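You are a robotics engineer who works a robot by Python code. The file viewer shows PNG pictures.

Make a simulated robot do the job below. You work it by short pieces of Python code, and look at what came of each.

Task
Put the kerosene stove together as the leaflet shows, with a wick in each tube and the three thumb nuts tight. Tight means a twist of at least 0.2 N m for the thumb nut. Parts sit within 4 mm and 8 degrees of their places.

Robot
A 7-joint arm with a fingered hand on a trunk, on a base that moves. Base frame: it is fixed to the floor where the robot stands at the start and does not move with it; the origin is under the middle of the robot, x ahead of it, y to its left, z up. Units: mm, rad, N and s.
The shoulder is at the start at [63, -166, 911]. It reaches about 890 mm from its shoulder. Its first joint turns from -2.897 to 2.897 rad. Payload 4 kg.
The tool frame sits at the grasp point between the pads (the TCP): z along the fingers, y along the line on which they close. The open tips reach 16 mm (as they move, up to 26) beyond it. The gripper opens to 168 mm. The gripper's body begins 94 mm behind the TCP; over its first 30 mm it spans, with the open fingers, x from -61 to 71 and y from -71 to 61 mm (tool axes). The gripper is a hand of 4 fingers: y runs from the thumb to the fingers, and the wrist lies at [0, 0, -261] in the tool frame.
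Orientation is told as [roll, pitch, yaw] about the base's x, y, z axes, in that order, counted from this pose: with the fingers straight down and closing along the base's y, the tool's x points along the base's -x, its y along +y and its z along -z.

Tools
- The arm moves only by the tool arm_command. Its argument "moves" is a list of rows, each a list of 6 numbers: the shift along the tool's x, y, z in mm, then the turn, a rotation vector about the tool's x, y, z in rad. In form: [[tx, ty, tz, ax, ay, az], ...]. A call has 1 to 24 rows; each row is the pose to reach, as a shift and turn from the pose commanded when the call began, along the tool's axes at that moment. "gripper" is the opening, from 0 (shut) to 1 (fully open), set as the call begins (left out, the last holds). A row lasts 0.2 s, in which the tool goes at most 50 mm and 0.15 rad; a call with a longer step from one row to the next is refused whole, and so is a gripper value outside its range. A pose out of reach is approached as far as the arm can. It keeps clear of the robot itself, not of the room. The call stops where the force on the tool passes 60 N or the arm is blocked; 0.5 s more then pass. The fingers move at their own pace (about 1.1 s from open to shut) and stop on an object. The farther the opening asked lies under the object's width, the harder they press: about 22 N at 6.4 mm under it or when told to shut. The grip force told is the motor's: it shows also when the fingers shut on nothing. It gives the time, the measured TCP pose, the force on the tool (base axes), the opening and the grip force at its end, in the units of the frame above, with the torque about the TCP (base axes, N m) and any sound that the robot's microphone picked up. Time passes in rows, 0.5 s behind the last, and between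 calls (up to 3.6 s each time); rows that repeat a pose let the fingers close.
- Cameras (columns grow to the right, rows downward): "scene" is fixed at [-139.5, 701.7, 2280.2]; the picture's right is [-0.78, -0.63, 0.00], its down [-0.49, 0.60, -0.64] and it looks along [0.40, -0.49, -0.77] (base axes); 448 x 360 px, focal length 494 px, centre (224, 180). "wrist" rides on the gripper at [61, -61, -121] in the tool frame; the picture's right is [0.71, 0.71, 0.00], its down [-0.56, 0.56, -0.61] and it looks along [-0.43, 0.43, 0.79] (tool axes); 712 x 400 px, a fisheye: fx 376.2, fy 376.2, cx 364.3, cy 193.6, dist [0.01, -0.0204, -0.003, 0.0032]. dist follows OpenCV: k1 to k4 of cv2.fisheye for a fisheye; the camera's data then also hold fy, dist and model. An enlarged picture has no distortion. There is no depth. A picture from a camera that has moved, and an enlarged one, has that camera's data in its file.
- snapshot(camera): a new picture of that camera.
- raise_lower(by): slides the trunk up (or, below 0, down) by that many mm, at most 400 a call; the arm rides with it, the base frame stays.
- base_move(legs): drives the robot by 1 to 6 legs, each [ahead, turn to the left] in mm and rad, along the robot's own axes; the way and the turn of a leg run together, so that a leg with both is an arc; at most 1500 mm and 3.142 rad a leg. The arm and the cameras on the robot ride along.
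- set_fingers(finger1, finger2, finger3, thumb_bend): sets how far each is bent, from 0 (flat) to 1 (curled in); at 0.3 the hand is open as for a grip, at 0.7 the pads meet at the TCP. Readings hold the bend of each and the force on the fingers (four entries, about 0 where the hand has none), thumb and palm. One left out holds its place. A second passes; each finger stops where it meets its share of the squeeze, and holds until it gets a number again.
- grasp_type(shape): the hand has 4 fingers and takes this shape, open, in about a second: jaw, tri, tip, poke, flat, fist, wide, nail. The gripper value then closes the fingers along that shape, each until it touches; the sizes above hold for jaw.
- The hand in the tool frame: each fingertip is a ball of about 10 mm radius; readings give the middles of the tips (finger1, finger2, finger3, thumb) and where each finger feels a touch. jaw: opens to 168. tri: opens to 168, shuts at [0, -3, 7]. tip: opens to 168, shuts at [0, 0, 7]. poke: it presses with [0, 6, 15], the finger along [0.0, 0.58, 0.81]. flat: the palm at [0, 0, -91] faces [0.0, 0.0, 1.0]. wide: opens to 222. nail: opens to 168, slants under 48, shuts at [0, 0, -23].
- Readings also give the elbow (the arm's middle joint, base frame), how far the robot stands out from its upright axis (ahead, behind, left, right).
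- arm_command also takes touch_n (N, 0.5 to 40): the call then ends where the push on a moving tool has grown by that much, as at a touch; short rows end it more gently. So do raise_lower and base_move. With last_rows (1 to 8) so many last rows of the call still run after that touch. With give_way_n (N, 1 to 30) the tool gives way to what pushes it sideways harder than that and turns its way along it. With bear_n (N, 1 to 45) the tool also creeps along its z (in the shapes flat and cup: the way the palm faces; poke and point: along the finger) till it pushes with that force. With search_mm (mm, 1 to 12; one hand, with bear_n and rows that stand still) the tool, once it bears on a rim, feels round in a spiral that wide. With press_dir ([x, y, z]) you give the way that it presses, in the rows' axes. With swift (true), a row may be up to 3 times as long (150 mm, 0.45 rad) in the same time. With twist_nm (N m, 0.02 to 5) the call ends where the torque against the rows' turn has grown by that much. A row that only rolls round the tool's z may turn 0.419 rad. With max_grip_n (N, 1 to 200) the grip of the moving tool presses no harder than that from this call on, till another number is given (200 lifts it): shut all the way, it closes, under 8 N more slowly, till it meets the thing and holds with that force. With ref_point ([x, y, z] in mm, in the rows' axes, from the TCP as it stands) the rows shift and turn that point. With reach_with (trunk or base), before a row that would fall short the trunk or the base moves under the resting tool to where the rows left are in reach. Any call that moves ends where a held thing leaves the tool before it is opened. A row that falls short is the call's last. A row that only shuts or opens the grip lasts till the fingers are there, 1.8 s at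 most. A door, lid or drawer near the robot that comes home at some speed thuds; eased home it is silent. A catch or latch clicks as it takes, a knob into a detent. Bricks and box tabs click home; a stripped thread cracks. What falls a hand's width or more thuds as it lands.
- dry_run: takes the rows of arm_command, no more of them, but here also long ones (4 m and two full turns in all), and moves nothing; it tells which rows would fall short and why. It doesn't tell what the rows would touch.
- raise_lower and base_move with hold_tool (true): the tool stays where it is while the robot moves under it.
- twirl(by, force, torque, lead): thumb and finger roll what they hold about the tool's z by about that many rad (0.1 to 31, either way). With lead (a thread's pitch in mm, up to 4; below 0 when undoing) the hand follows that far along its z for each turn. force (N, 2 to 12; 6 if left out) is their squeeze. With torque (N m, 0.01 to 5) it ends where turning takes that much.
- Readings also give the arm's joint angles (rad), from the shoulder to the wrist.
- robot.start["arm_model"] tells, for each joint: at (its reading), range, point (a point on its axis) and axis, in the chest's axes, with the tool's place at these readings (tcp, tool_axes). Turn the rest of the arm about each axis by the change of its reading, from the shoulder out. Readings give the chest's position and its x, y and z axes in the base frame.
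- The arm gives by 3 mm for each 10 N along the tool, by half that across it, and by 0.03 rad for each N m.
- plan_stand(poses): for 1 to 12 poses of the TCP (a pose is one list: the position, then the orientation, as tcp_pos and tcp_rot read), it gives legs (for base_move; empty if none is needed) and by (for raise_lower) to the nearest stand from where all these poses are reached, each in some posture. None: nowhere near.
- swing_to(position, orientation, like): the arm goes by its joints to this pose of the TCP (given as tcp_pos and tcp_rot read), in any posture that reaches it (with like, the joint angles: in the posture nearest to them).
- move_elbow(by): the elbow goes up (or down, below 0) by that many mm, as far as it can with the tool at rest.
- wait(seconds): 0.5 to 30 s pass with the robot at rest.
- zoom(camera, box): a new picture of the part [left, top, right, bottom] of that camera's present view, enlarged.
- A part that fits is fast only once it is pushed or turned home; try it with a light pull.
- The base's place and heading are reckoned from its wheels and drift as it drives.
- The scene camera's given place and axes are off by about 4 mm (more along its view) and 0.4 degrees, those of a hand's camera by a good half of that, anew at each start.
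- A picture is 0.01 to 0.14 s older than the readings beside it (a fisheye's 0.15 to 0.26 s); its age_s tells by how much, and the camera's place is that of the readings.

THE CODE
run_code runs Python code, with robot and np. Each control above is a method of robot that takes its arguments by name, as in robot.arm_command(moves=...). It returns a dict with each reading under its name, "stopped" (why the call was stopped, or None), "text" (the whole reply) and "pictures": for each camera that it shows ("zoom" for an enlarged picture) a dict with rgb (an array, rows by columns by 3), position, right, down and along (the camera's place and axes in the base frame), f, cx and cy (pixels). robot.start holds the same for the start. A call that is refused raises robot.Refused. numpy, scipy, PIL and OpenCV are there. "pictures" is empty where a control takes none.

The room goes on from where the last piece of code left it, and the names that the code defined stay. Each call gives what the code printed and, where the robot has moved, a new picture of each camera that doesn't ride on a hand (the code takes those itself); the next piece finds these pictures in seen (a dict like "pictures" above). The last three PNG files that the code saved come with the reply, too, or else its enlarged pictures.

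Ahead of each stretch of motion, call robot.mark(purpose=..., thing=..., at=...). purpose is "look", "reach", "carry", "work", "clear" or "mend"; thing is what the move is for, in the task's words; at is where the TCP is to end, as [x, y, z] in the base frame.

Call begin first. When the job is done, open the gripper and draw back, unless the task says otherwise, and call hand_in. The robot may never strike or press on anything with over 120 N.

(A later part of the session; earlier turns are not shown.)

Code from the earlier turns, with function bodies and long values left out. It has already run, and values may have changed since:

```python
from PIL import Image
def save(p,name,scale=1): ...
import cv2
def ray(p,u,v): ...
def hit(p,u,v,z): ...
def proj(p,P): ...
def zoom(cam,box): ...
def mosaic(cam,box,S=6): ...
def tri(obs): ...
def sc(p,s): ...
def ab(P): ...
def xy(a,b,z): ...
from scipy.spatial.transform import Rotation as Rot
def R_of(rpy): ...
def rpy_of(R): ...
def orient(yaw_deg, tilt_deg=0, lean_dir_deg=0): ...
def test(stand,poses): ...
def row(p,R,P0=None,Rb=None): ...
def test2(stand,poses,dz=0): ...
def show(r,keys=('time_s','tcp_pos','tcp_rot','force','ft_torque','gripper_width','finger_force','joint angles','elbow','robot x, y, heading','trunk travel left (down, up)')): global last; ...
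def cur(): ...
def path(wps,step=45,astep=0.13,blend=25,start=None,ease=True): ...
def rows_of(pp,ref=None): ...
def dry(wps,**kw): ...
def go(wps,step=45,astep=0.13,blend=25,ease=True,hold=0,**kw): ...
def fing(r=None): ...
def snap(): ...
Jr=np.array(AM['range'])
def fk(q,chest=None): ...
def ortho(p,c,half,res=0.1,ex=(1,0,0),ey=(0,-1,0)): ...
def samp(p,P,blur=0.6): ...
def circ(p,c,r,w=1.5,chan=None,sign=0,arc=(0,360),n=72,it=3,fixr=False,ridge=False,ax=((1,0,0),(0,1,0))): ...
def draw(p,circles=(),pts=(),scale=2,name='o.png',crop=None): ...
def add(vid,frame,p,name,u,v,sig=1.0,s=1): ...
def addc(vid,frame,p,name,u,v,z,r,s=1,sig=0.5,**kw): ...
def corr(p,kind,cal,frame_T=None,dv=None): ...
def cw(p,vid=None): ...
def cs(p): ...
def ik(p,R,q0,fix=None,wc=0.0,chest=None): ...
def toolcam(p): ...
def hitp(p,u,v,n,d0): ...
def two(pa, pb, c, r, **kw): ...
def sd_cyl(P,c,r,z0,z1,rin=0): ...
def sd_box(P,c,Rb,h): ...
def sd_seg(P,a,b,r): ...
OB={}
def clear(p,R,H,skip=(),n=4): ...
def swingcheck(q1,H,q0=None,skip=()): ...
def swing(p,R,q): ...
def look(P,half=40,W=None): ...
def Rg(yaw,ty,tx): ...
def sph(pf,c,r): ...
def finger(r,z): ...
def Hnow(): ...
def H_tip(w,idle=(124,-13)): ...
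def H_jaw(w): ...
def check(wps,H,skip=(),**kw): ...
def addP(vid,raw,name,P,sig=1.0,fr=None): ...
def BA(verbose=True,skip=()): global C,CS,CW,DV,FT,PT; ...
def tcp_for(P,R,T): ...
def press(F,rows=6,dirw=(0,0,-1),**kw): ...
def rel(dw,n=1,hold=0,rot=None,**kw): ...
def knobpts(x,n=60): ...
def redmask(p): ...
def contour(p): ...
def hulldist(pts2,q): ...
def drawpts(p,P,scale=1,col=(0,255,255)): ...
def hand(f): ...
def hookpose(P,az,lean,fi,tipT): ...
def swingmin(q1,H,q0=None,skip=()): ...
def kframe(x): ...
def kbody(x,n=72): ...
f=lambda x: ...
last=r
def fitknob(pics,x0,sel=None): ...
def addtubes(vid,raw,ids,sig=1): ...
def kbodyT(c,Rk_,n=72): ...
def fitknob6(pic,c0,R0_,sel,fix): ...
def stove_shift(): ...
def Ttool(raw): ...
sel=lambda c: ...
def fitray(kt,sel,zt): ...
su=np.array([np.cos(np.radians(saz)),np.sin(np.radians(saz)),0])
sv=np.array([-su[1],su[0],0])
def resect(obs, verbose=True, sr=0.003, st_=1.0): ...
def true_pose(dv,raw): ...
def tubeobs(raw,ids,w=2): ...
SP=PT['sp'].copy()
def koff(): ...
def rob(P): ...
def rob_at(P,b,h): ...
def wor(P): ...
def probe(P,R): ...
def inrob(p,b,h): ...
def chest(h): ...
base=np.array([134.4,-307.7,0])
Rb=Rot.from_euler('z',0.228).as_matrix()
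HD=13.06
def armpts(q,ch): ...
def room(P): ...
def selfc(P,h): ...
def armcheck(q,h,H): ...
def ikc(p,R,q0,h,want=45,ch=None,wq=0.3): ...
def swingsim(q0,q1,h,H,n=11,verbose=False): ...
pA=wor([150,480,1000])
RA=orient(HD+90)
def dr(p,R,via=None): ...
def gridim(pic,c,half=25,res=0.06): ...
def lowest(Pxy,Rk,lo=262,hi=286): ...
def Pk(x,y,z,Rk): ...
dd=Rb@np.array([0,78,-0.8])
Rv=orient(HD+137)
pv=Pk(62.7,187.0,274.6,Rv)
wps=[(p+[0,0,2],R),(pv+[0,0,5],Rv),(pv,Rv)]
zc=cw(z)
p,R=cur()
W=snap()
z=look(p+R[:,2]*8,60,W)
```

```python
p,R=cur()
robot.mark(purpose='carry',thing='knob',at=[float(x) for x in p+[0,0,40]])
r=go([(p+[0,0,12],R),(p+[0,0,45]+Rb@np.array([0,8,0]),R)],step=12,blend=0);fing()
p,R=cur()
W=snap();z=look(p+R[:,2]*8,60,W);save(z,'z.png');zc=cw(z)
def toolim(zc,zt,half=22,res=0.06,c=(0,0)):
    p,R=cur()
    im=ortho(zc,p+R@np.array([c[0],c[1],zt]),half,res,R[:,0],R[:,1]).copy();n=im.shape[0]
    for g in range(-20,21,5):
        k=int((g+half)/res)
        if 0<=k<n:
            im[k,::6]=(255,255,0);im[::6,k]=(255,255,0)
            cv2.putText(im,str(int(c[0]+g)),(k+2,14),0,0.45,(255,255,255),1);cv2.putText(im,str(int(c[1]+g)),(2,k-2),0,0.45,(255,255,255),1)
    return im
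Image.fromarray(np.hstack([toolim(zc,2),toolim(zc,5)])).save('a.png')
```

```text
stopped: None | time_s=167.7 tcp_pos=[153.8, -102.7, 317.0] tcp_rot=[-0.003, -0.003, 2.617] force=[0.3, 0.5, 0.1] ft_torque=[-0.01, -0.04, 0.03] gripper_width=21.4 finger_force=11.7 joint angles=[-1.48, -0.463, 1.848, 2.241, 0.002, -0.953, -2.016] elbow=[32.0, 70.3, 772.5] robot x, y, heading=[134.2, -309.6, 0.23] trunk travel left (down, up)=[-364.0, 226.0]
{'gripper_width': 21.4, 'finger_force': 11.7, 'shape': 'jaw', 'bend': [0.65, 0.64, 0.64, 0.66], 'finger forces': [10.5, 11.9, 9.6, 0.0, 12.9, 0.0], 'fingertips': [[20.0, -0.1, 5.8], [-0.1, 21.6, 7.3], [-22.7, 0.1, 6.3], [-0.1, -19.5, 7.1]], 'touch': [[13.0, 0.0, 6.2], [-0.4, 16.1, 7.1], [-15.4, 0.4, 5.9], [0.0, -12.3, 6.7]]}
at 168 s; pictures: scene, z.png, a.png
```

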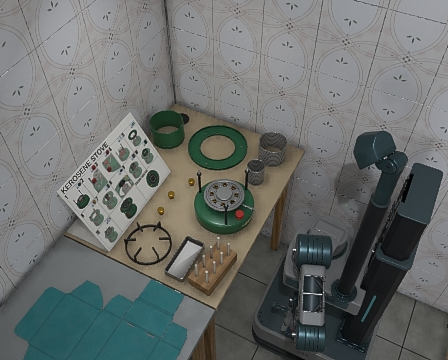

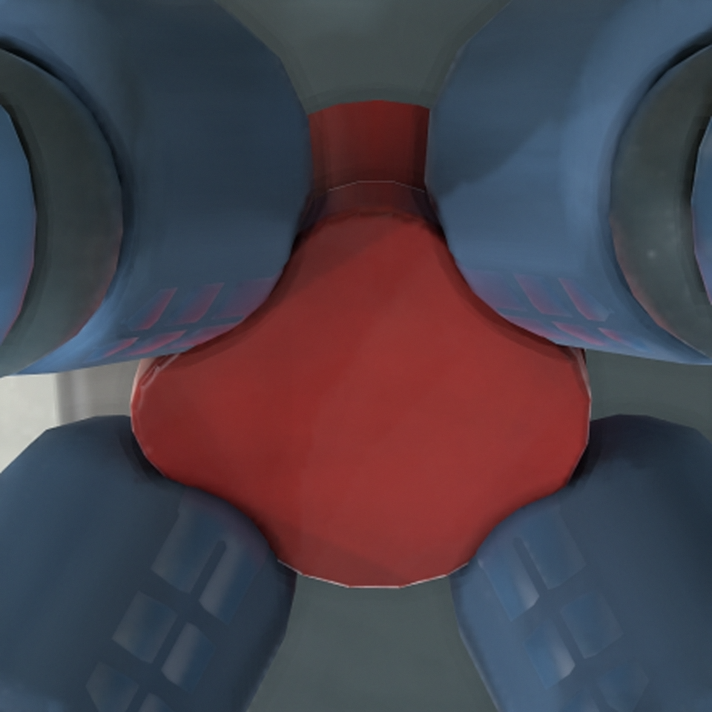

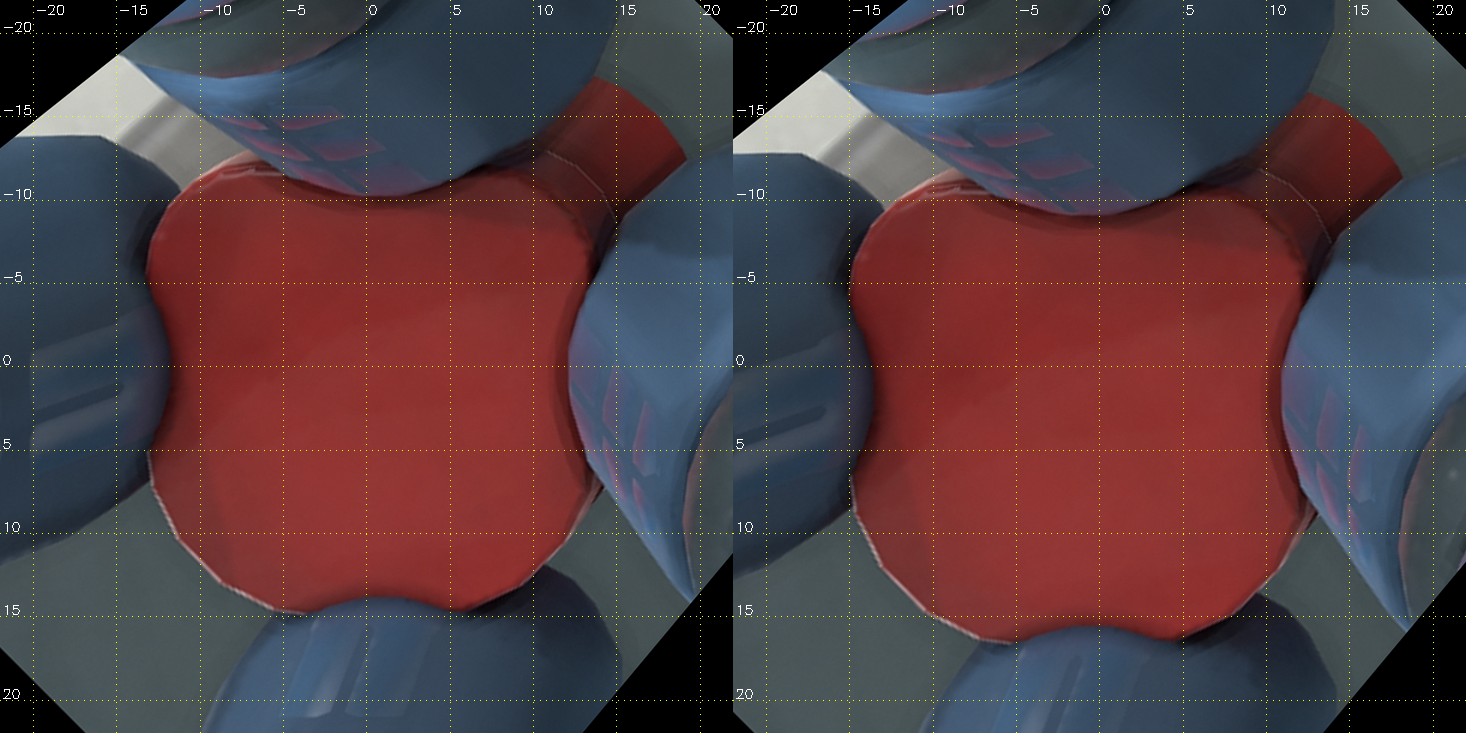

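```python
print(pA,rpy_of(RA),SP,su,sv,list(OB.keys()))
Z=np.array([0,0,1.])
Rins=np.stack([Z,-sv,su],1)
KT=np.array([-1.2,2.0,23.7])   # socket mouth in tool frame
Hk=H_jaw(28+3)
for gap in (30,0,-13): print(gap,clear(SP-su*gap-Rins@KT,Rins,Hk))
base0=base.copy()
def chest(h):return (np.array([base[0],base[1],1099.5+h]),Rb)
rng=np.random.default_rng(0)
for D in (150,200,250,300):
  base=base0-Rb[:,0]*D
  for h in (0,-110,-220):
    sols=[]
    for t in range(8):
        q0=rng.uniform(Jr[:,0]*0.8,Jr[:,1]*0.8);q0[3]=2.0
        q,e=ikc(SP-su*30-Rins@KT,Rins,q0,h,wq=0.02)
        if e<0.5:
            ac=armcheck(q,h,Hk);mg=np.minimum(q-Jr[:,0],Jr[:,1]-q).min()
            sols.append((min(ac['self'],60)+100*min(mg,0.3),q.round(2).tolist(),ac,round(mg,2)))
    sols.sort(key=lambda s:-s[0]);print(D,h,sols[:2])
base=base0.copy()
```

```text
[ 172.02  193.78 1000.  ] [0.  0.  1.8] [ 429.94 -167.    837.41] [0.97 0.23 0.  ] [-0.23  0.97  0.  ] ['table', 'wallB', 'wallR', 'leaf', 'leaffoot', 'tank', 'bowl', 'burner', 'postA', 'postB', 'postC', 'nut1', 'nut2', 'nut3', 'spindle', 'plate', 'drum', 'outer', 'inner', 'triv', 'block', 'w0', 'w1', 'w2', 'w3', 'w4', 'w5', 'w6', 'w7', 'cap']
30 [(23.5, 'table'), (36.0, 'spindle'), (50.5, 'tank'), (65.9, 'cap')]
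0 [(9.1, 'table'), (12.7, 'spindle'), (20.5, 'tank'), (36.4, 'cap')]
-13 [(7.6, 'tank'), (7.7, 'spindle'), (8.1, 'table'), (23.8, 'cap')]
150 0 []
150 -110 []
150 -220 []
200 0 []
200 -110 [(np.float64(-7.999999999999346), [-1.83, 2.04, 0.97, 2.43, 0.7, -1.91, 2.25], {'room': 39, 'things': 36, 'self': -18}, np.float64(0.1)), (np.float64(-7.999999999999369), [-1.83, 2.04, 0.97, 2.43, 0.7, -1.91, 2.25], {'room': 39, 'things': 36, 'self': -18}, np.float64(0.1))]
200 -220 []
250 0 [(np.float64(33.000000006186994), [-1.69, 1.89, 1.4, 2.0, 0.69, -1.91, 2.23], {'room': 38, 'things': 36, 'self': 23}, np.float64(0.1)), (np.float64(33.00000000000152), [-1.69, 1.89, 1.4, 2.0, 0.69, -1.91, 2.23], {'room': 38, 'things': 36, 'self': 23}, np.float64(0.1))]
250 -110 [(np.float64(35.00000000199497), [-1.54, 1.76, 0.98, 2.41, 0.75, -1.91, 2.29], {'room': 38, 'things': 36, 'self': 25}, np.float64(0.1)), (np.float64(35.000000000000895), [-1.54, 1.76, 0.98, 2.41, 0.75, -1.91, 2.29], {'room': 38, 'things': 36, 'self': 25}, np.float64(0.1))]
250 -220 []
300 0 [(np.float64(70.00000000007722), [-1.38, 1.58, 1.4, 2.01, 0.68, -1.91, 2.22], {'room': 38, 'things': 36, 'self': 73}, np.float64(0.1)), (np.float64(70.00000000000003), [-1.38, 1.58, 1.4, 2.01, 0.68, -1.91, 2.22], {'room': 38, 'things': 36, 'self': 73}, np.float64(0.1))]
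300 -110 [(np.float64(70.00000000000026), [-1.2, 1.4, 0.97, 2.45, 0.66, -1.91, 2.2], {'room': 38, 'things': 36, 'self': 74}, np.float64(0.1)), (np.float64(70.00000000000018), [-1.2, 1.4, 0.97, 2.45, 0.66, -1.91, 2.2], {'room': 38, 'things': 36, 'self': 74}, np.float64(0.1))]
300 -220 []
at 168 s; pictures: none, as the robot has not moved
```

```python
S=cs(robot.snapshot(camera='scene')['pictures']['scene'])
for u in ((447,359),(447,300),(447,268),(300,359),(370,359)): print(u,ab(hit(S,*u,0)).round(0))
Wc=cw(W);save(W,'w.png',1.5)
for D in (300,350,400,450):
  base=base0-Rb[:,0]*D
  for h in (0,-110,-220):
    sols=[]
    for t in range(8):
        q0=rng.uniform(Jr[:,0]*0.8,Jr[:,1]*0.8);q0[3]=2.0
        q,e=ik(SP-su*15-Rins@KT,Rins,q0,wc=3,chest=chest(h))
        if e<1.0:
            ac=armcheck(q,h,Hk);mg=np.minimum(q-Jr[:,0],Jr[:,1]-q).min()
            if not any(np.abs(q-np.array(s[1])).max()<0.2 for s in sols): sols.append((round(min(ac['self'],60)+100*min(mg,0.4)),q.round(2).tolist(),list(ac.values()),round(mg,2)))
    sols.sort(key=lambda s:-s[0]);print(D,h,sols[:3])
base=base0.copy()
```

```text
(447, 359) [-539. -460.    0.]
(447, 300) [-479. -758.    0.]
(447, 268) [-442. -941.    0.]
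(300, 359) [  63. -150.    0.]
(370, 359) [-223. -298.    0.]
300 0 [(85, [-1.56, 1.7, 1.43, 1.83, 0.88, -1.76, 2.44], [32, 23, 88], np.float64(0.25))]
300 -110 [(88, [-1.5, 1.62, 1.03, 2.19, 1.0, -1.72, 2.56], [32, 23, 88], np.float64(0.28))]
300 -220 [(63, [-1.84, 2.32, 0.67, 2.13, -1.0, -0.98, 0.66], [32, 23, 133], np.float64(0.03)), (61, [-1.23, 1.3, 0.61, 2.55, 1.26, -1.65, 2.83], [32, 23, 140], np.float64(0.01)), (60, [1.3, -2.36, 0.77, 2.08, 1.41, -0.5, 2.81], [32, 23, 98], np.float64(0.0))]
350 0 [(87, [-1.28, 1.4, 1.42, 1.83, 0.84, -1.74, 2.4], [32, 23, 137], np.float64(0.27)), (69, [-1.85, 2.27, 1.55, 1.34, -1.06, -1.08, 0.56], [32, 23, 64], np.float64(0.09)), (44, [1.45, -2.32, 1.64, 1.18, 1.31, -0.65, 2.73], [32, 23, 41], np.float64(0.03))]
350 -110 [(92, [-1.22, 1.31, 1.02, 2.19, 0.95, -1.69, 2.51], [32, 23, 138], np.float64(0.32)), (72, [-1.8, 2.24, 1.13, 1.74, -1.05, -1.06, 0.59], [32, 23, 104], np.float64(0.12))]
350 -220 [(89, [-1.59, 2.07, 0.68, 2.08, -0.95, -0.96, 0.72], [32, 23, 164], np.float64(0.29)), (61, [-0.95, 0.92, 0.58, 2.55, 1.16, -1.55, 2.74], [32, 23, 178], np.float64(0.01)), (60, [0.47, -0.87, 0.65, 2.57, -1.38, -1.97, 0.2], [32, 23, 178], np.float64(0.0))]
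400 0 [(93, [-1.03, 1.1, 1.41, 1.82, 0.75, -1.68, 2.32], [32, 23, 186], np.float64(0.33)), (93, [-1.6, 2.02, 1.55, 1.29, -0.99, -1.06, 0.65], [32, 23, 104], np.float64(0.33))]
400 -110 [(99, [-0.96, 1.0, 1.0, 2.17, 0.85, -1.62, 2.42], [32, 23, 188], np.float64(0.39)), (97, [-1.56, 1.99, 1.13, 1.69, -0.98, -1.04, 0.67], [32, 23, 149], np.float64(0.37)), (83, [1.31, -2.12, 1.23, 1.5, 1.2, -0.69, 2.6], [32, 23, 125], np.float64(0.23))]
400 -220 [(100, [-1.36, 1.8, 0.68, 2.04, -0.86, -0.96, 0.81], [32, 23, 203], np.float64(0.53)), (64, [-0.65, 0.51, 0.52, 2.52, 0.94, -1.41, 2.51], [32, 23, 221], np.float64(0.04))]
450 0 [(100, [-0.79, 0.8, 1.39, 1.77, 0.62, -1.6, 2.19], [32, 23, 226], np.float64(0.41)), (100, [-1.36, 1.75, 1.55, 1.26, -0.9, -1.06, 0.74], [32, 23, 145], np.float64(0.51)), (95, [1.13, -1.87, 1.66, 1.02, 1.12, -0.72, 2.5], [32, 23, 118], np.float64(0.35))]
450 -110 [(100, [-0.72, 0.68, 0.98, 2.12, 0.71, -1.52, 2.28], [32, 23, 237], np.float64(0.44)), (100, [-1.31, 1.71, 1.13, 1.67, -0.88, -1.05, 0.76], [32, 23, 195], np.float64(0.58))]
450 -220 [(100, [-1.14, 1.51, 0.68, 1.99, -0.71, -0.98, 0.95], [32, 23, 247], np.float64(0.58)), (100, [0.98, -1.74, 0.82, 1.78, 1.06, -0.68, 2.42], [32, 23, 222], np.float64(0.4))]
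at 168 s; pictures: w.png
```

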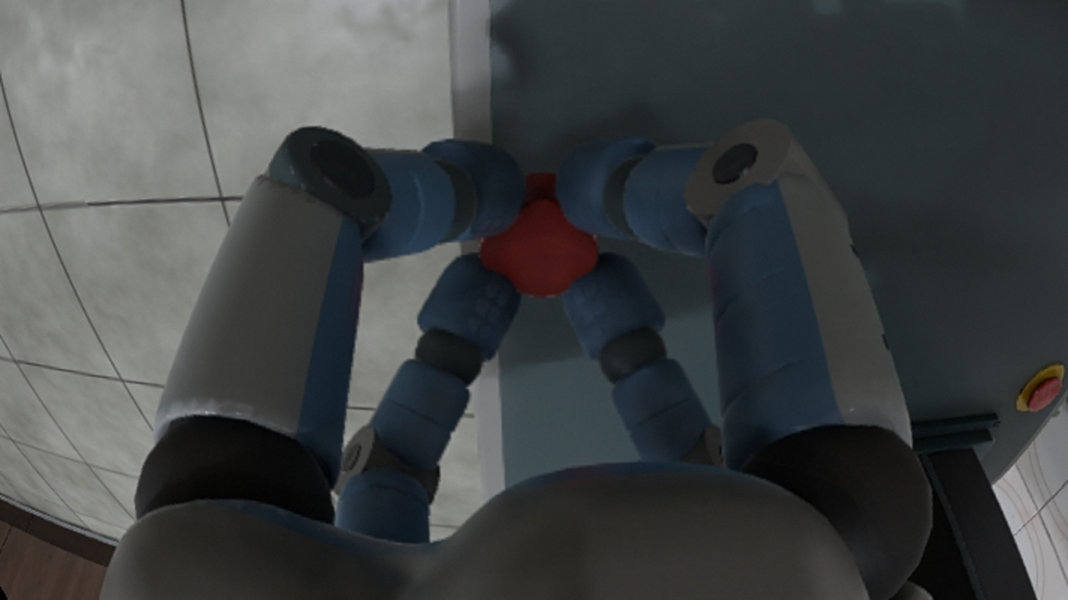

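```python
D=380;base=base0-Rb[:,0]*D;h=-220
qI,e=ik(SP-su*15-Rins@KT,Rins,[-1.4,1.85,0.68,2.04,-0.86,-0.96,0.81],wc=3,chest=chest(h));print(qI.round(2),e)
pPre=SP-su*60-Rins@KT
qP,e=ik(pPre,Rins,qI,wc=3,chest=chest(h));print(qP.round(2),e,[rob(x).round(0) for x in fk(qP,chest(h))[2]])
q0=np.array(last['joint angles'])
swingsim(q0,qP,h,Hk,verbose=True)
for P1,lean,ld,yw in (((230,330,400),10,150,150),((300,300,450),25,180,160),((200,380,500),0,0,137)):
    R1=orient(HD+yw,lean,HD+ld)
    q1,e=ikc(wor(P1),R1,q0,h);print(P1,q1.round(2),e);swingsim(q0,q1,h,Hk);swingsim(q1,qP,h,Hk,verbose=True)
base=base0.copy()
```

```text
[-1.45  1.91  0.68  2.05 -0.9  -0.96  0.77] 0.04332942040700859
[-1.66  2.15  0.68  2.09 -0.97 -0.96  0.7 ] 0.07004742543550369 [array([ 60.,   0., 720.]), array([ 45., 165., 800.]), array([ 45., 165., 880.]), array([ 215.,   76., 1062.]), array([313.,  24., 878.]), array([355.,  71., 839.]), array([425.,  71., 839.])]
[ 64. 196. 316.] {'room': 458, 'things': 450, 'self': -6}
[ 37. 268. 322.] {'room': 458, 'things': 450, 'self': 15}
[ 47. 350. 340.] {'room': 458, 'things': 450, 'self': 45}
[ 94. 425. 369.] {'room': 438, 'things': 450, 'self': 74}
[174. 479. 409.] {'room': 394, 'things': 430, 'self': 91}
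[277. 500. 461.] {'room': 313, 'things': 390, 'self': 85}
[388. 480. 522.] {'room': 224, 'things': 348, 'self': 86}
[490. 419. 593.] {'room': 115, 'things': 224, 'self': 100}
[569. 322. 670.] {'room': 70, 'things': 124, 'self': 123}
[613. 202. 753.] {'room': 31, 'things': 64, 'self': 145}
[616.  72. 839.] {'room': 56, 'things': 64, 'self': 154}
min room/things/self [31 64 -6] off line 349 sink 0 end [616.  72. 839.]
(230, 330, 400) [-1.04 -0.36  1.2   2.22  0.17 -0.21 -2.74] 0.0007959050662729102
min room/things/self [332 429  -6] off line 33 sink 0 end [230. 330. 400.]
[230. 330. 400.] {'room': 332, 'things': 429, 'self': 113}
[237. 376. 407.] {'room': 319, 'things': 424, 'self': 126}
[263. 419. 425.] {'room': 309, 'things': 386, 'self': 137}
[309. 452. 453.] {'room': 277, 'things': 349, 'self': 145}
[369. 466. 490.] {'room': 221, 'things': 315, 'self': 149}
[437. 458. 535.] {'room': 153, 'things': 286, 'self': 151}
[505. 423. 587.] {'room': 101, 'things': 221, 'self': 154}
[564. 363. 646.] {'room': 54, 'things': 133, 'self': 158}
[606. 280. 708.] {'room': 33, 'things': 67, 'self': 165}
[625. 180. 773.] {'room': 25, 'things': 64, 'self': 162}
[616.  72. 839.] {'room': 56, 'things': 64, 'self': 154}
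min room/things/self [ 25  64 113] off line 231 sink 0 end [616.  72. 839.]
(300, 300, 450) [-1.06 -0.43  1.17  2.45  0.49 -0.47 -2.65] 0.000613800427485803
min room/things/self [312 400  -6] off line 36 sink 0 end [300. 300. 450.]
[300. 300. 450.] {'room': 312, 'things': 400, 'self': 61}
[290. 326. 441.] {'room': 308, 'things': 390, 'self': 75}
[296. 359. 443.] {'room': 292, 'things': 400, 'self': 88}
[322. 392. 458.] {'room': 275, 'things': 379, 'self': 100}
[367. 414. 485.] {'room': 226, 'things': 345, 'self': 110}
[426. 416. 523.] {'room': 171, 'things': 300, 'self': 119}
[490. 394. 573.] {'room': 119, 'things': 240, 'self': 128}
[550. 345. 631.] {'room': 73, 'things': 150, 'self': 138}
[597. 270. 696.] {'room': 43, 'things': 80, 'self': 152}
[620. 177. 766.] {'room': 26, 'things': 70, 'self': 158}
[616.  72. 839.] {'room': 56, 'things': 64, 'self': 154}
min room/things/self [26 64 61] off line 188 sink 9 end [616.  72. 839.]
(200, 380, 500) [-1.01 -0.34  0.75  2.38 -0.    0.01 -2.61] 0.0009266759928523153
min room/things/self [338 426  -6] off line 53 sink 0 end [200. 380. 500.]
[200. 380. 500.] {'room': 338, 'things': 426, 'self': 134}
[221. 425. 507.] {'room': 324, 'things': 409, 'self': 157}
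[258. 463. 522.] {'room': 313, 'things': 374, 'self': 164}
[310. 488. 545.] {'room': 277, 'things': 340, 'self': 169}
[373. 494. 575.] {'room': 217, 'things': 311, 'self': 171}
[441. 478. 610.] {'room': 149, 'things': 249, 'self': 172}
[507. 438. 651.] {'room': 98, 'things': 191, 'self': 172}
[564. 373. 696.] {'room': 50, 'things': 120, 'self': 173}
[605. 287. 743.] {'room': 34, 'things': 59, 'self': 176}
[624. 184. 791.] {'room': 28, 'things': 64, 'self': 168}
[616.  72. 839.] {'room': 56, 'things': 64, 'self': 154}
min room/things/self [ 28  59 134] off line 230 sink 0 end [616.  72. 839.]
at 168 s; pictures: none, as the robot has not moved
```

```python
for D,h,qs in ((420,0,[-1.5,1.9,1.55,1.28,-0.95,-1.06,0.7]),(420,0,[-1.0,1.05,1.41,1.8,0.72,-1.65,2.28]),(380,0,[-1.15,1.25,1.41,1.8,0.8,-1.7,2.35]),(420,-110,[-1.5,1.9,1.13,1.69,-0.95,-1.04,0.7])):
    base=base0-Rb[:,0]*D
    qI,e=ik(SP-su*(-13)-Rins@KT,Rins,qs,wc=3,chest=chest(h))
    pPre=SP-su*70-Rins@KT+[0,0,15]
    qP,e=ik(pPre,Rins,qI,wc=3,chest=chest(h));print('\n',D,h,qI.round(2),qP.round(2),[rob(x).round(0).tolist() for x in fk(qP,chest(h))[2][2:5]])
    swingsim(q0,qP,h,Hk)
    for P1,lean,ld,yw in (((300,300,520),25,180,160),((350,250,560),40,180,170),((380,200,600),45,180,180)):
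        R1=orient(HD+yw,lean,HD+ld);P1=np.array(P1)+[0,0,h+110]
        q1,e=ik(wor(P1),R1,(q0+qP)/2,wc=3,chest=chest(h));print(P1,q1.round(2),round(e,1));swingsim(q0,q1,h,Hk);swingsim(q1,qP,h,Hk)
base=base0.copy()
```

```text
420 0 [-1.37  1.76  1.55  1.26 -0.9  -1.06  0.73] [-1.78  2.2   1.49  1.38 -1.04 -1.07  0.59] [[26.0, 163.0, 1100.0], [267.0, 54.0, 1084.0], [350.0, 16.0, 890.0]]
min room/things/self [67 71 -6] off line 347 sink 15 end [646.  72. 854.]
[300 300 630] [-1.21  0.92  1.81  2.4  -1.47 -1.61  0.71] 46.2
min room/things/self [356 345 -53] off line 123 sink 0 end [289. 271. 637.]
min room/things/self [ 67  71 -46] off line 107 sink 0 end [646.  72. 854.]
[350 250 670] [-1.32  1.13  1.66  2.39 -1.3  -1.7   0.59] 0.3
min room/things/self [324 353 -34] off line 152 sink 0 end [350. 250. 670.]
min room/things/self [ 68  71 -27] off line 79 sink 0 end [646.  72. 854.]
[380 200 710] [-1.55  1.71  1.35  2.47 -0.81 -1.42  0.65] 0.1
min room/things/self [294 321 -30] off line 160 sink 0 end [380. 200. 710.]
min room/things/self [ 70  71 -30] off line 48 sink 0 end [646.  72. 854.]

 420 0 [-0.8   0.82  1.39  1.78  0.63 -1.6   2.2 ] [-1.2   1.31  1.36  1.88  0.83 -1.72  2.39] [[120.0, 155.0, 1100.0], [382.0, 127.0, 1118.0], [396.0, 125.0, 904.0]]
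min room/things/self [69 71 -6] off line 263 sink 1 end [646.  72. 854.]
[300 300 630] [-1.21  0.92  1.81  2.4  -1.47 -1.61  0.71] 46.2
min room/things/self [356 345 -53] off line 123 sink 0 end [289. 271. 637.]
min room/things/self [ 73  71 -46] off line 66 sink 0 end [646.  72. 854.]
[350 250 670] [-1.32  1.13  1.66  2.39 -1.3  -1.7   0.6 ] 0.3
min room/things/self [324 353 -34] off line 152 sink 0 end [350. 250. 670.]
min room/things/self [ 73  71 -27] off line 46 sink 0 end [646.  72. 854.]
[380 200 710] [-1.55  1.71  1.35  2.47 -0.81 -1.42  0.65] 0.1
min room/things/self [294 321 -30] off line 160 sink 0 end [380. 200. 710.]
min room/things/self [ 74  71 -30] off line 51 sink 3 end [646.  72. 854.]

 380 0 [-0.99  1.05  1.4   1.81  0.73 -1.67  2.3 ] [-1.42  1.55  1.37  1.88  0.88 -1.75  2.44] [[86.0, 164.0, 1100.0], [347.0, 129.0, 1115.0], [359.0, 127.0, 901.0]]
min room/things/self [63 71 -6] off line 262 sink 1 end [606.  72. 854.]
[300 300 630] [-1.21  0.92  1.81  2.4  -1.47 -1.61  0.71] 46.2
min room/things/self [323 307 -53] off line 123 sink 0 end [289. 271. 637.]
min room/things/self [ 68  71 -46] off line 64 sink 0 end [606.  72. 854.]
[350 250 670] [-1.32  1.13  1.66  2.39 -1.3  -1.7   0.59] 0.3
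min room/things/self [284 313 -34] off line 152 sink 0 end [350. 250. 670.]
min room/things/self [ 69  71 -27] off line 44 sink 0 end [606.  72. 854.]
[380 200 710] [-1.55  1.71  1.35  2.47 -0.81 -1.42  0.65] 0.1
min room/things/self [254 282 -30] off line 160 sink 0 end [380. 200. 710.]
min room/things/self [ 74  71 -30] off line 53 sink 3 end [606.  72. 854.]

 420 -110 [-1.32  1.72  1.13  1.67 -0.89 -1.05  0.75] [-1.71  2.15  1.07  1.77 -1.02 -1.04  0.62] [[37.0, 165.0, 990.0], [261.0, 59.0, 1083.0], [348.0, 18.0, 891.0]]
min room/things/self [57 71 -6] off line 351 sink 2 end [646.  72. 854.]
[300 300 520] [-1.21  0.92  1.81  2.4  -1.47 -1.61  0.71] 46.2
min room/things/self [305 314 -53] off line 123 sink 0 end [289. 271. 527.]
min room/things/self [ 59  71 -46] off line 113 sink 0 end [646.  72. 854.]
[350 250 560] [-1.32  1.13  1.66  2.39 -1.3  -1.7   0.59] 0.3
min room/things/self [320 326 -34] off line 152 sink 0 end [350. 250. 560.]
min room/things/self [ 60  71 -27] off line 83 sink 0 end [646.  72. 854.]
[380 200 600] [-1.55  1.71  1.35  2.47 -0.81 -1.42  0.65] 0.1
min room/things/self [301 342 -30] off line 160 sink 0 end [380. 200. 600.]
min room/things/self [ 65  71 -30] off line 48 sink 0 end [646.  72. 854.]
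at 168 s; pictures: none, as the robot has not moved
```

```python
pPre=SP-su*70-Rins@KT+[0,0,15]
robot.mark(purpose='carry',thing='knob',at=[float(x) for x in pPre])
r=robot.base_move(legs=[[-400,0]]);show(r);print(r['text'].split('\n')[-1])
if not r['stopped']:
    r=robot.raise_lower(by=220);show(r);fing()
print(r['chest position'],r['chest axes'])
```

```text
stopped: stopped in leg 1: the robot was blocked (the scanner: something stands in the base's way); the commanded pose is now the measured one | time_s=174.9 tcp_pos=[-139.6, -170.8, 317.7] tcp_rot=[-0.003, -0.003, 2.615] force=[-0.4, -0.4, 0.4] ft_torque=[0.03, 0.0, -0.01] gripper_width=21.3 finger_force=11.8 joint angles=[-1.478, -0.463, 1.848, 2.241, 0.002, -0.953, -2.016] elbow=[-258.2, 4.7, 774.2] robot x, y, heading=[-159.6, -376.1, 0.228] trunk travel left (down, up)=[-365.0, 225.0]
stopped in leg 1: the robot was blocked (the scanner: something stands in the base's way); the commanded pose is now the measured one
[-157.6, -373.8, 880.7] [[0.9744, 0.2249, 0.0], [-0.2249, 0.9744, -0.0002], [-0.0001, 0.0002, 1.0]]
at 175 s; pictures: scene
```

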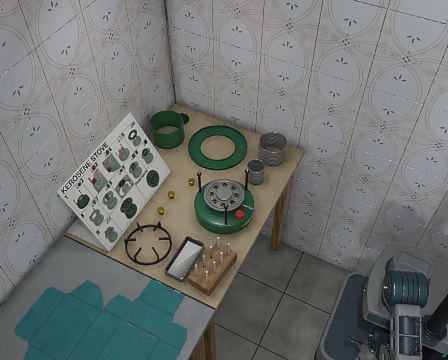

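```python
W=snap();save(W,'w.png',1.8);Wc=cw(W)
base=np.array([r['chest position'][0],r['chest position'][1],0.]);Rb=Rot.from_euler('z',0.227).as_matrix()
q0=np.array(last['joint angles'])
for h,qs in ((0,[-1.56,1.7,1.43,1.83,0.88,-1.76,2.44]),(-60,[-1.5,1.62,1.2,2.05,1.0,-1.72,2.56]),(-110,[-1.5,1.62,1.03,2.19,1.0,-1.72,2.56])):
    qI,e=ik(SP-su*(-13)-Rins@KT,Rins,qs,wc=3,chest=chest(h))
    for gap in (35,50):
        pPre=SP-su*gap-Rins@KT+[0,0,15]
        qP,e=ik(pPre,Rins,qI,wc=3,chest=chest(h));print('\n',h,gap,qI.round(2),qP.round(2),round(e,2),[rob(x).round(0).tolist() for x in fk(qP,chest(h))[2][2:5]])
        swingsim(q0,qP,h,Hk,n=21)
```

```text
0 35 [-1.39  1.53  1.43  1.83  0.87 -1.76  2.43] [-1.68  1.82  1.38  1.88  0.89 -1.76  2.45] 0.06 [[41.0, 165.0, 1100.0], [303.0, 128.0, 1115.0], [313.0, 127.0, 900.0]]
min room/things/self [25 36 -6] off line 262 sink 2 end [560.  71. 854.]

 0 50 [-1.39  1.53  1.43  1.83  0.87 -1.76  2.43] [-1.78  1.91  1.37  1.89  0.87 -1.75  2.43] 0.06 [[25.0, 163.0, 1100.0], [287.0, 127.0, 1116.0], [298.0, 126.0, 902.0]]
min room/things/self [38 51 -6] off line 262 sink 2 end [545.  71. 854.]

 -60 35 [-1.39  1.52  1.21  2.03  0.91 -1.74  2.48] [-1.66  1.8   1.16  2.08  0.95 -1.74  2.51] 0.07 [[45.0, 165.0, 1040.0], [297.0, 132.0, 1111.0], [312.0, 130.0, 897.0]]
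min room/things/self [19 36 -6] off line 267 sink 0 end [560.  71. 854.]

 -60 50 [-1.39  1.52  1.21  2.03  0.91 -1.74  2.48] [-1.76  1.89  1.16  2.08  0.94 -1.73  2.5 ] 0.07 [[29.0, 163.0, 1040.0], [281.0, 131.0, 1112.0], [296.0, 129.0, 898.0]]
min room/things/self [33 51 -6] off line 267 sink 0 end [545.  71. 854.]

 -110 35 [-1.34  1.45  1.03  2.19  0.98 -1.72  2.55] [-1.6   1.72  0.98  2.24  1.04 -1.72  2.6 ] 0.08 [[55.0, 166.0, 990.0], [292.0, 136.0, 1105.0], [311.0, 133.0, 891.0]]
min room/things/self [14 36 -6] off line 271 sink 0 end [560.  71. 854.]

 -110 50 [-1.34  1.45  1.03  2.19  0.98 -1.72  2.55] [-1.7   1.82  0.98  2.23  1.04 -1.72  2.6 ] 0.09 [[39.0, 165.0, 990.0], [276.0, 136.0, 1105.0], [295.0, 133.0, 892.0]]
min room/things/self [27 50 -6] off line 271 sink 0 end [545.  71. 854.]
at 175 s; pictures: w.png
```

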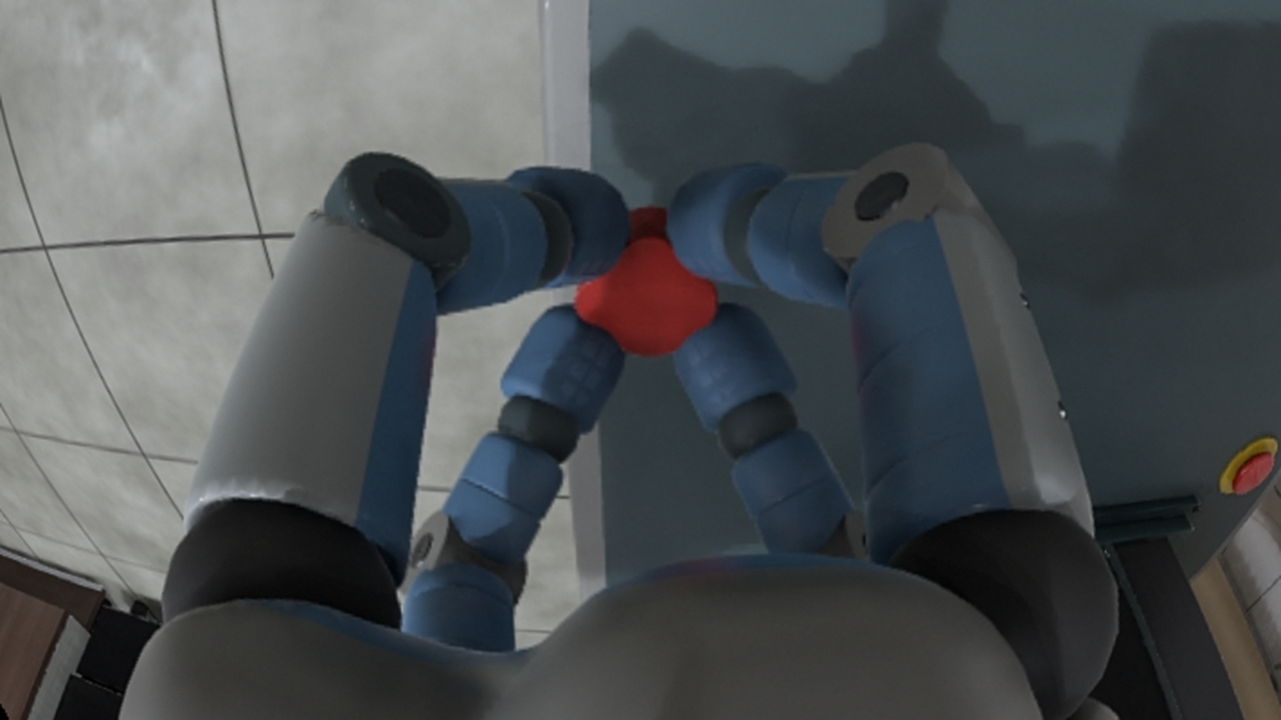

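```python
h=0
pPre=SP-su*50-Rins@KT+[0,0,22]
qP,e=ik(pPre,Rins,[-1.78,1.91,1.37,1.89,0.87,-1.75,2.43],wc=3,chest=chest(h))
qM=q0+0.5*(qP-q0);pM,RM,_,_=fk(qM,chest(h))
swingsim(q0,qM,h,Hk,n=21);swingsim(qM,qP,h,Hk,n=21)
robot.mark(purpose='carry',thing='knob',at=[float(x) for x in pPre])
r=robot.raise_lower(by=220);show(r)
if not r['stopped']:
    r=swing(pM,RM,qM);fing();print(qM.round(2))
    if not r['stopped'] and np.abs(np.array(r['joint angles'])-qM).max()<0.25:
        r=swing(pPre,Rins,qP);fing();print(qP.round(2))
W=snap();save(W,'w.png',1.8)
```

```text
min room/things/self [216 294  -6] off line 81 sink 1 end [307. 401. 624.]
min room/things/self [40 50 20] off line 77 sink 0 end [545.  71. 861.]
stopped: None | time_s=178.3 tcp_pos=[-140.2, -170.0, 536.6] tcp_rot=[-0.003, -0.003, 2.615] force=[-0.1, -0.5, 0.0] ft_torque=[-0.02, 0.01, -0.03] gripper_width=21.3 finger_force=12.3 joint angles=[-1.478, -0.463, 1.845, 2.246, 0.002, -0.955, -2.016] elbow=[-258.9, 4.5, 991.4] robot x, y, heading=[-159.6, -376.1, 0.228] trunk travel left (down, up)=[-585.0, 5.0]
stopped: None | time_s=183.1 tcp_pos=[50.7, 87.7, 623.7] tcp_rot=[0.823, -0.227, -0.357] force=[0.0, -0.3, -0.2] ft_torque=[0.03, -0.03, -0.04] gripper_width=21.2 finger_force=12.2 joint angles=[-1.625, 0.731, 1.614, 2.056, 0.403, -1.353, 0.164] elbow=[-31.8, 34.7, 1058.0] robot x, y, heading=[-159.6, -376.1, 0.228] trunk travel left (down, up)=[-585.0, 5.0]
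{'gripper_width': 21.2, 'finger_force': 12.2, 'shape': 'jaw', 'bend': [0.65, 0.64, 0.65, 0.66], 'finger forces': [10.6, 11.9, 10.7, 0.0, 12.0, 0.1], 'fingertips': [[20.0, -0.1, 5.8], [-0.1, 21.6, 7.3], [-21.9, 0.3, 6.5], [-0.1, -19.5, 7.1]], 'touch': [[12.6, 0.3, 5.5], [0.6, 16.0, 7.8], [-14.8, -0.2, 6.3], [0.3, -11.9, 7.5]]}
[-1.63  0.73  1.6   2.08  0.44 -1.35  0.21]
code132:12: UserWarning: Gimbal lock detected. Setting third angle to zero since it is not possible to uniquely determine all angles.
  r=swing(pPre,Rins,qP);fing();print(qP.round(2))
stopped: None | time_s=186.8 tcp_pos=[357.6, -181.6, 859.5] tcp_rot=[-2.198, 1.569, 1.172] force=[0.0, -0.3, -0.4] ft_torque=[0.0, 0.0, -0.02] gripper_width=21.1 finger_force=11.6 joint angles=[-1.66, 1.826, 1.227, 2.077, 0.812, -1.805, 2.37] elbow=[107.5, -185.5, 1126.6] robot x, y, heading=[-159.6, -376.1, 0.228] trunk travel left (down, up)=[-585.0, 5.0]
{'gripper_width': 21.1, 'finger_force': 11.6, 'shape': 'jaw', 'bend': [0.65, 0.64, 0.65, 0.66], 'finger forces': [10.6, 11.9, 10.7, 0.0, 11.9, 0.0], 'fingertips': [[20.0, -0.1, 5.8], [-0.1, 21.6, 7.3], [-21.9, 0.3, 6.5], [-0.1, -19.5, 7.1]], 'touch': [[13.7, -0.3, 5.8], [0.5, 15.9, 7.0], [-15.1, 0.0, 6.0], [0.3, -11.7, 7.2]]}
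[-1.78  1.91  1.35  1.91  0.88 -1.75  2.44]
at 187 s; pictures: scene, w.png
```

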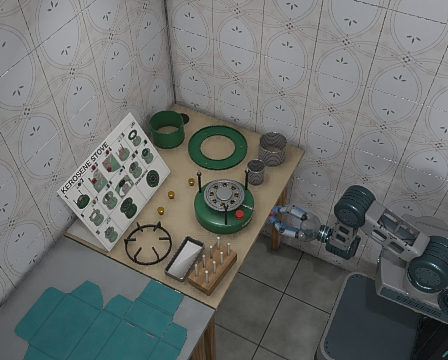

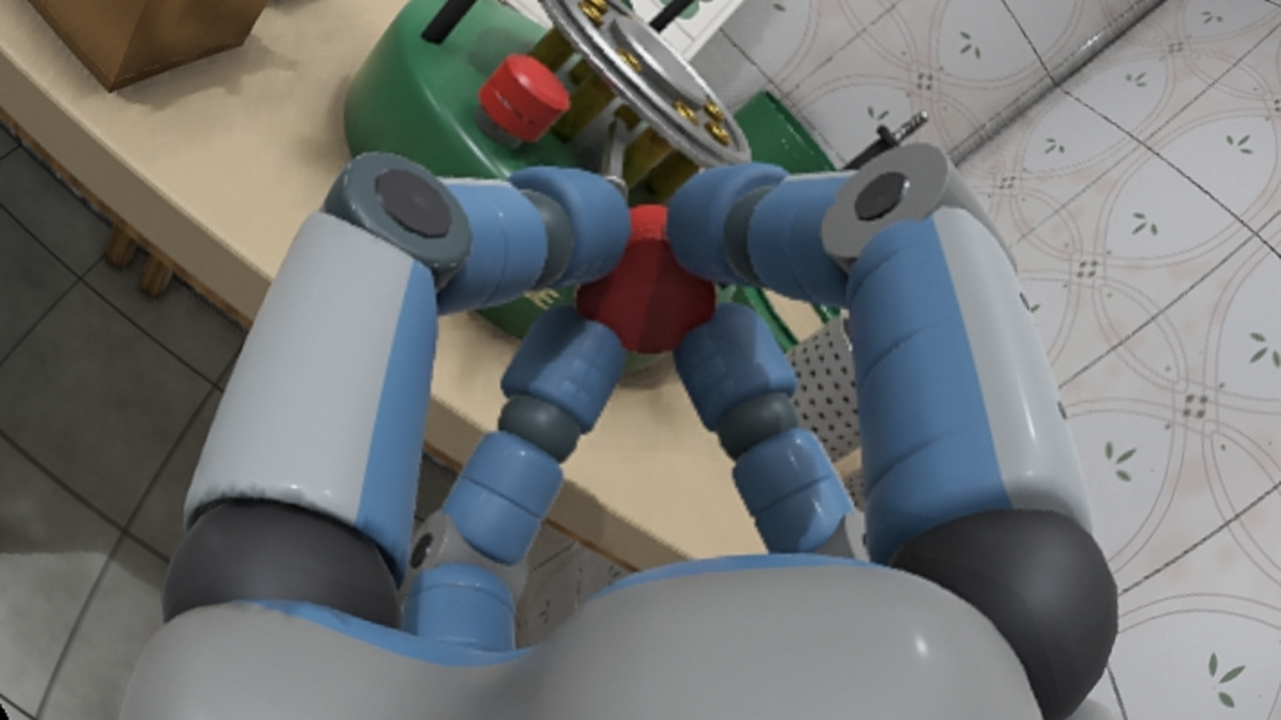

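```python
p,R=cur();print(np.degrees(Rot.from_matrix(Rins.T@R).as_rotvec()))
print({k:np.round(v,1).tolist() for k,v in PT.items() if not k.startswith('w')})
zA=zoom('wrist',[290,0,430,120]);zB=zoom('wrist',[455,40,535,120])
pts=np.array([PT[k] for k in PT if k[0] in 'tps'])
Image.fromarray(drawpts(cw(zA),pts,1.5,(0,255,255))).save('a.png')
Image.fromarray(drawpts(cw(zB),pts,1,(0,255,255))).save('b.png')
```

```text
[-0.21  0.06  0.08]
{'t0': [580.1, -173.3, 862.0], 't1': [546.6, -181.4, 862.2], 't2': [517.1, -163.4, 862.3], 't3': [509.0, -130.0, 862.6], 't4': [527.0, -100.5, 862.6], 't5': [560.6, -92.4, 862.6], 't6': [590.0, -110.3, 862.5], 't7': [598.1, -143.8, 862.0], 'neck': [463.8, -115.7, 831.1], 'pA': [651.5, -112.8, 940.1], 'pB': [525.5, -233.1, 940.4], 'pC': [485.1, -64.4, 941.2], 'sp': [429.9, -167.0, 837.4], 'n1': [726.8, 24.8, 783.9], 'n2': [749.1, -54.9, 784.7], 'n3': [732.0, -151.8, 783.3], 'h2': [707.3, -435.6, 762.2], 'h3': [758.0, -270.0, 762.6], 'h1': [875.0, -396.3, 763.2], 'lf': [840.6, -144.5, 760.6], 'blkb': [382.3, -1.8, 761.1], 'blkt': [382.6, -1.2, 803.9], 'cap': [794.4, -175.0, 780.8], 'capH': [454.2, -115.0, 890.2]}
at 187 s; pictures: a.png, b.png
```

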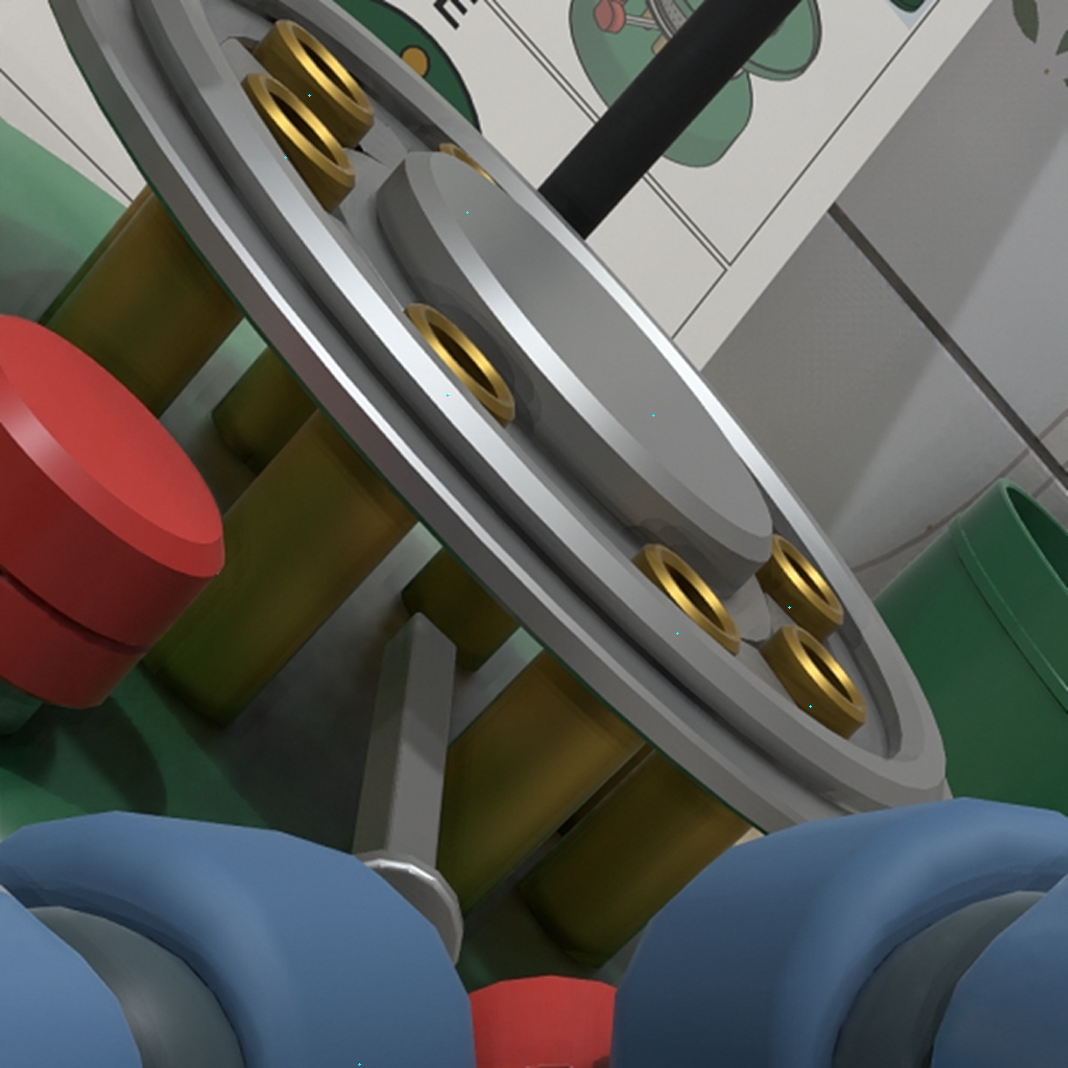

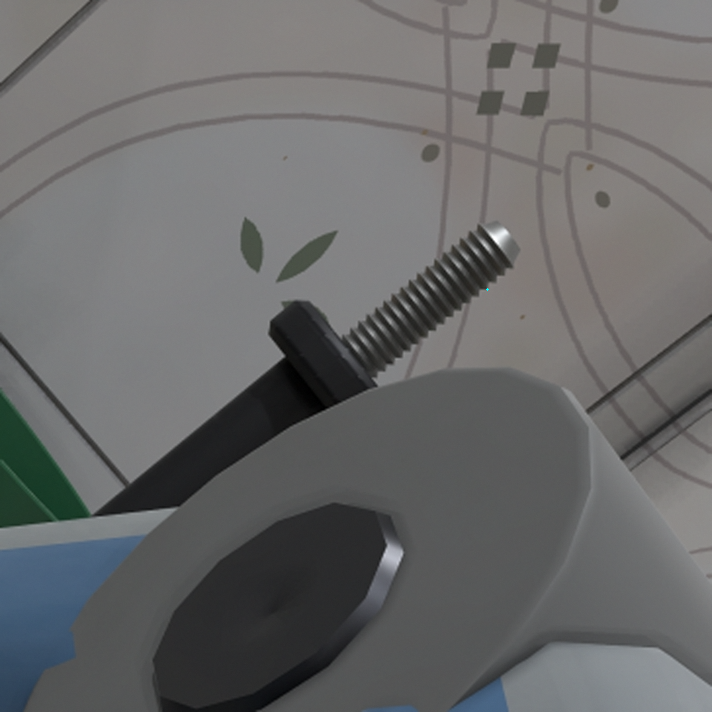

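```python
obs=[(zA,PT[k],u/1.5,v/1.5,2.0) for k,(u,v) in dict(t5=(327,70),t4=(303,127),t3=(462,362),t2=(690,597),t1=(820,677),t0=(808,580)).items()]+[(zB,PT['pB'],508,238,3.0)]
dv=resect(obs,sr=0.004,st_=4.0)
pt,Rt=true_pose(dv,zA);p,R=cur();print('true-read',pt-p,np.degrees(Rot.from_matrix(Rt@R.T).as_rotvec()))
cA=corr(zA,'wrist',CW,None,dv)
for o in obs: print((proj(corr(o[0],'wrist',CW,None,dv),o[1])-o[2:4]).round(1),end=' ')
def sp_pts():
    L=[]
    for s in np.linspace(0,70,71):
        for a_,b_ in((1,1),(1,-1),(-1,1)): L.append(SP+su*s+sv*3*a_+Z*3*b_)
    t=np.linspace(0,2*np.pi,60)
    L+=list(SP+su*14+6.5*(np.cos(t)[:,None]*sv+np.sin(t)[:,None]*Z))
    return np.array(L)
Image.fromarray(drawpts(cA,sp_pts(),1.5,(0,255,255))).save('a.png')
```

```text
resect [9.1 1.3 4.1] [-2.6  -3.04 -2.82] res 2.4
true-read [-2.57 -1.93 -3.25] [0.52 0.08 0.24]
[-2.  -0.8] [-1.7 -0.2] [ 0.9 -0.9] [2.9 1.2] [ 4.9 -1.9] [-1.8 -0.5] [-2.3  5.5]
at 187 s; pictures: a.png
```

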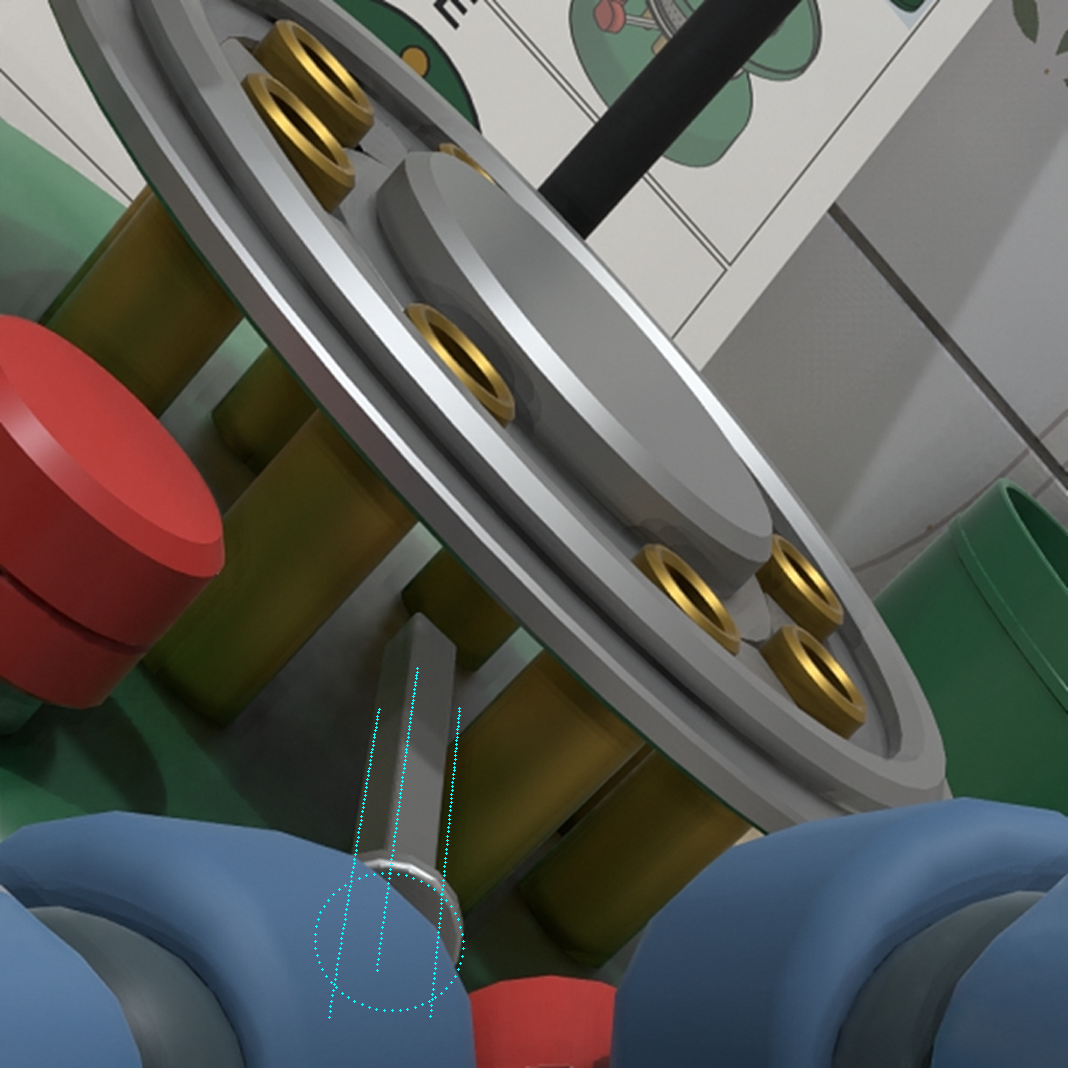

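```python
def tgt(Pt_,Rt_,pt,Rt):
    p,R=cur();Q=R@Rt.T;return p+Q@(np.asarray(Pt_)-pt),Q@Rt_
P1,R1=tgt(SP-su*22-Rins@KT,Rins,pt,Rt)
dry([(P1,R1),(P1+su*36,R1)])
r=go([(P1-su*8,R1),(P1,R1)],step=14,blend=5);fing()
W=snap();save(W,'w.png',1.8)
zA2=zoom('wrist',[290,0,430,130])
p,R=cur()
dv2=dv.copy()
cA=corr(zA2,'wrist',CW,None,dv2)
Image.fromarray(drawpts(cA,np.vstack([sp_pts(),pts]),1.5,(0,255,255))).save('a.png')
print([proj(corr(W,'wrist',CW,None,dv2),PT[k]).round(0) for k in ('pB','pC','pA','neck')])
```

```text
3 rows every row is in reach

stopped: None | time_s=188.2 tcp_pos=[387.4, -174.5, 842.0] tcp_rot=[1.421, 1.56, -1.489] force=[0.4, -0.1, 0.6] ft_torque=[0.0, -0.01, 0.02] gripper_width=21.0 finger_force=11.5 joint angles=[-1.546, 1.693, 1.3, 1.974, 0.86, -1.772, 2.41] elbow=[129.6, -177.1, 1104.9] robot x, y, heading=[-159.6, -376.1, 0.228] trunk travel left (down, up)=[-555.0, 35.0]
{'gripper_width': 21.0, 'finger_force': 11.5, 'shape': 'jaw', 'bend': [0.65, 0.64, 0.65, 0.66], 'finger forces': [11.0, 12.0, 11.2, 0.0, 11.9, 0.0], 'fingertips': [[20.0, -0.1, 5.8], [-0.1, 21.6, 7.3], [-21.9, 0.3, 6.5], [-0.1, -19.5, 7.1]], 'touch': [[12.5, -0.8, 5.8], [0.1, 16.0, 7.0], [-15.3, -0.5, 6.1], [0.2, -11.4, 7.4]]}
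[array([549.,  69.]), array([ 382., -127.]), array([436., -41.]), array([302.,  54.])]
at 188 s; pictures: scene, w.png, a.png
```

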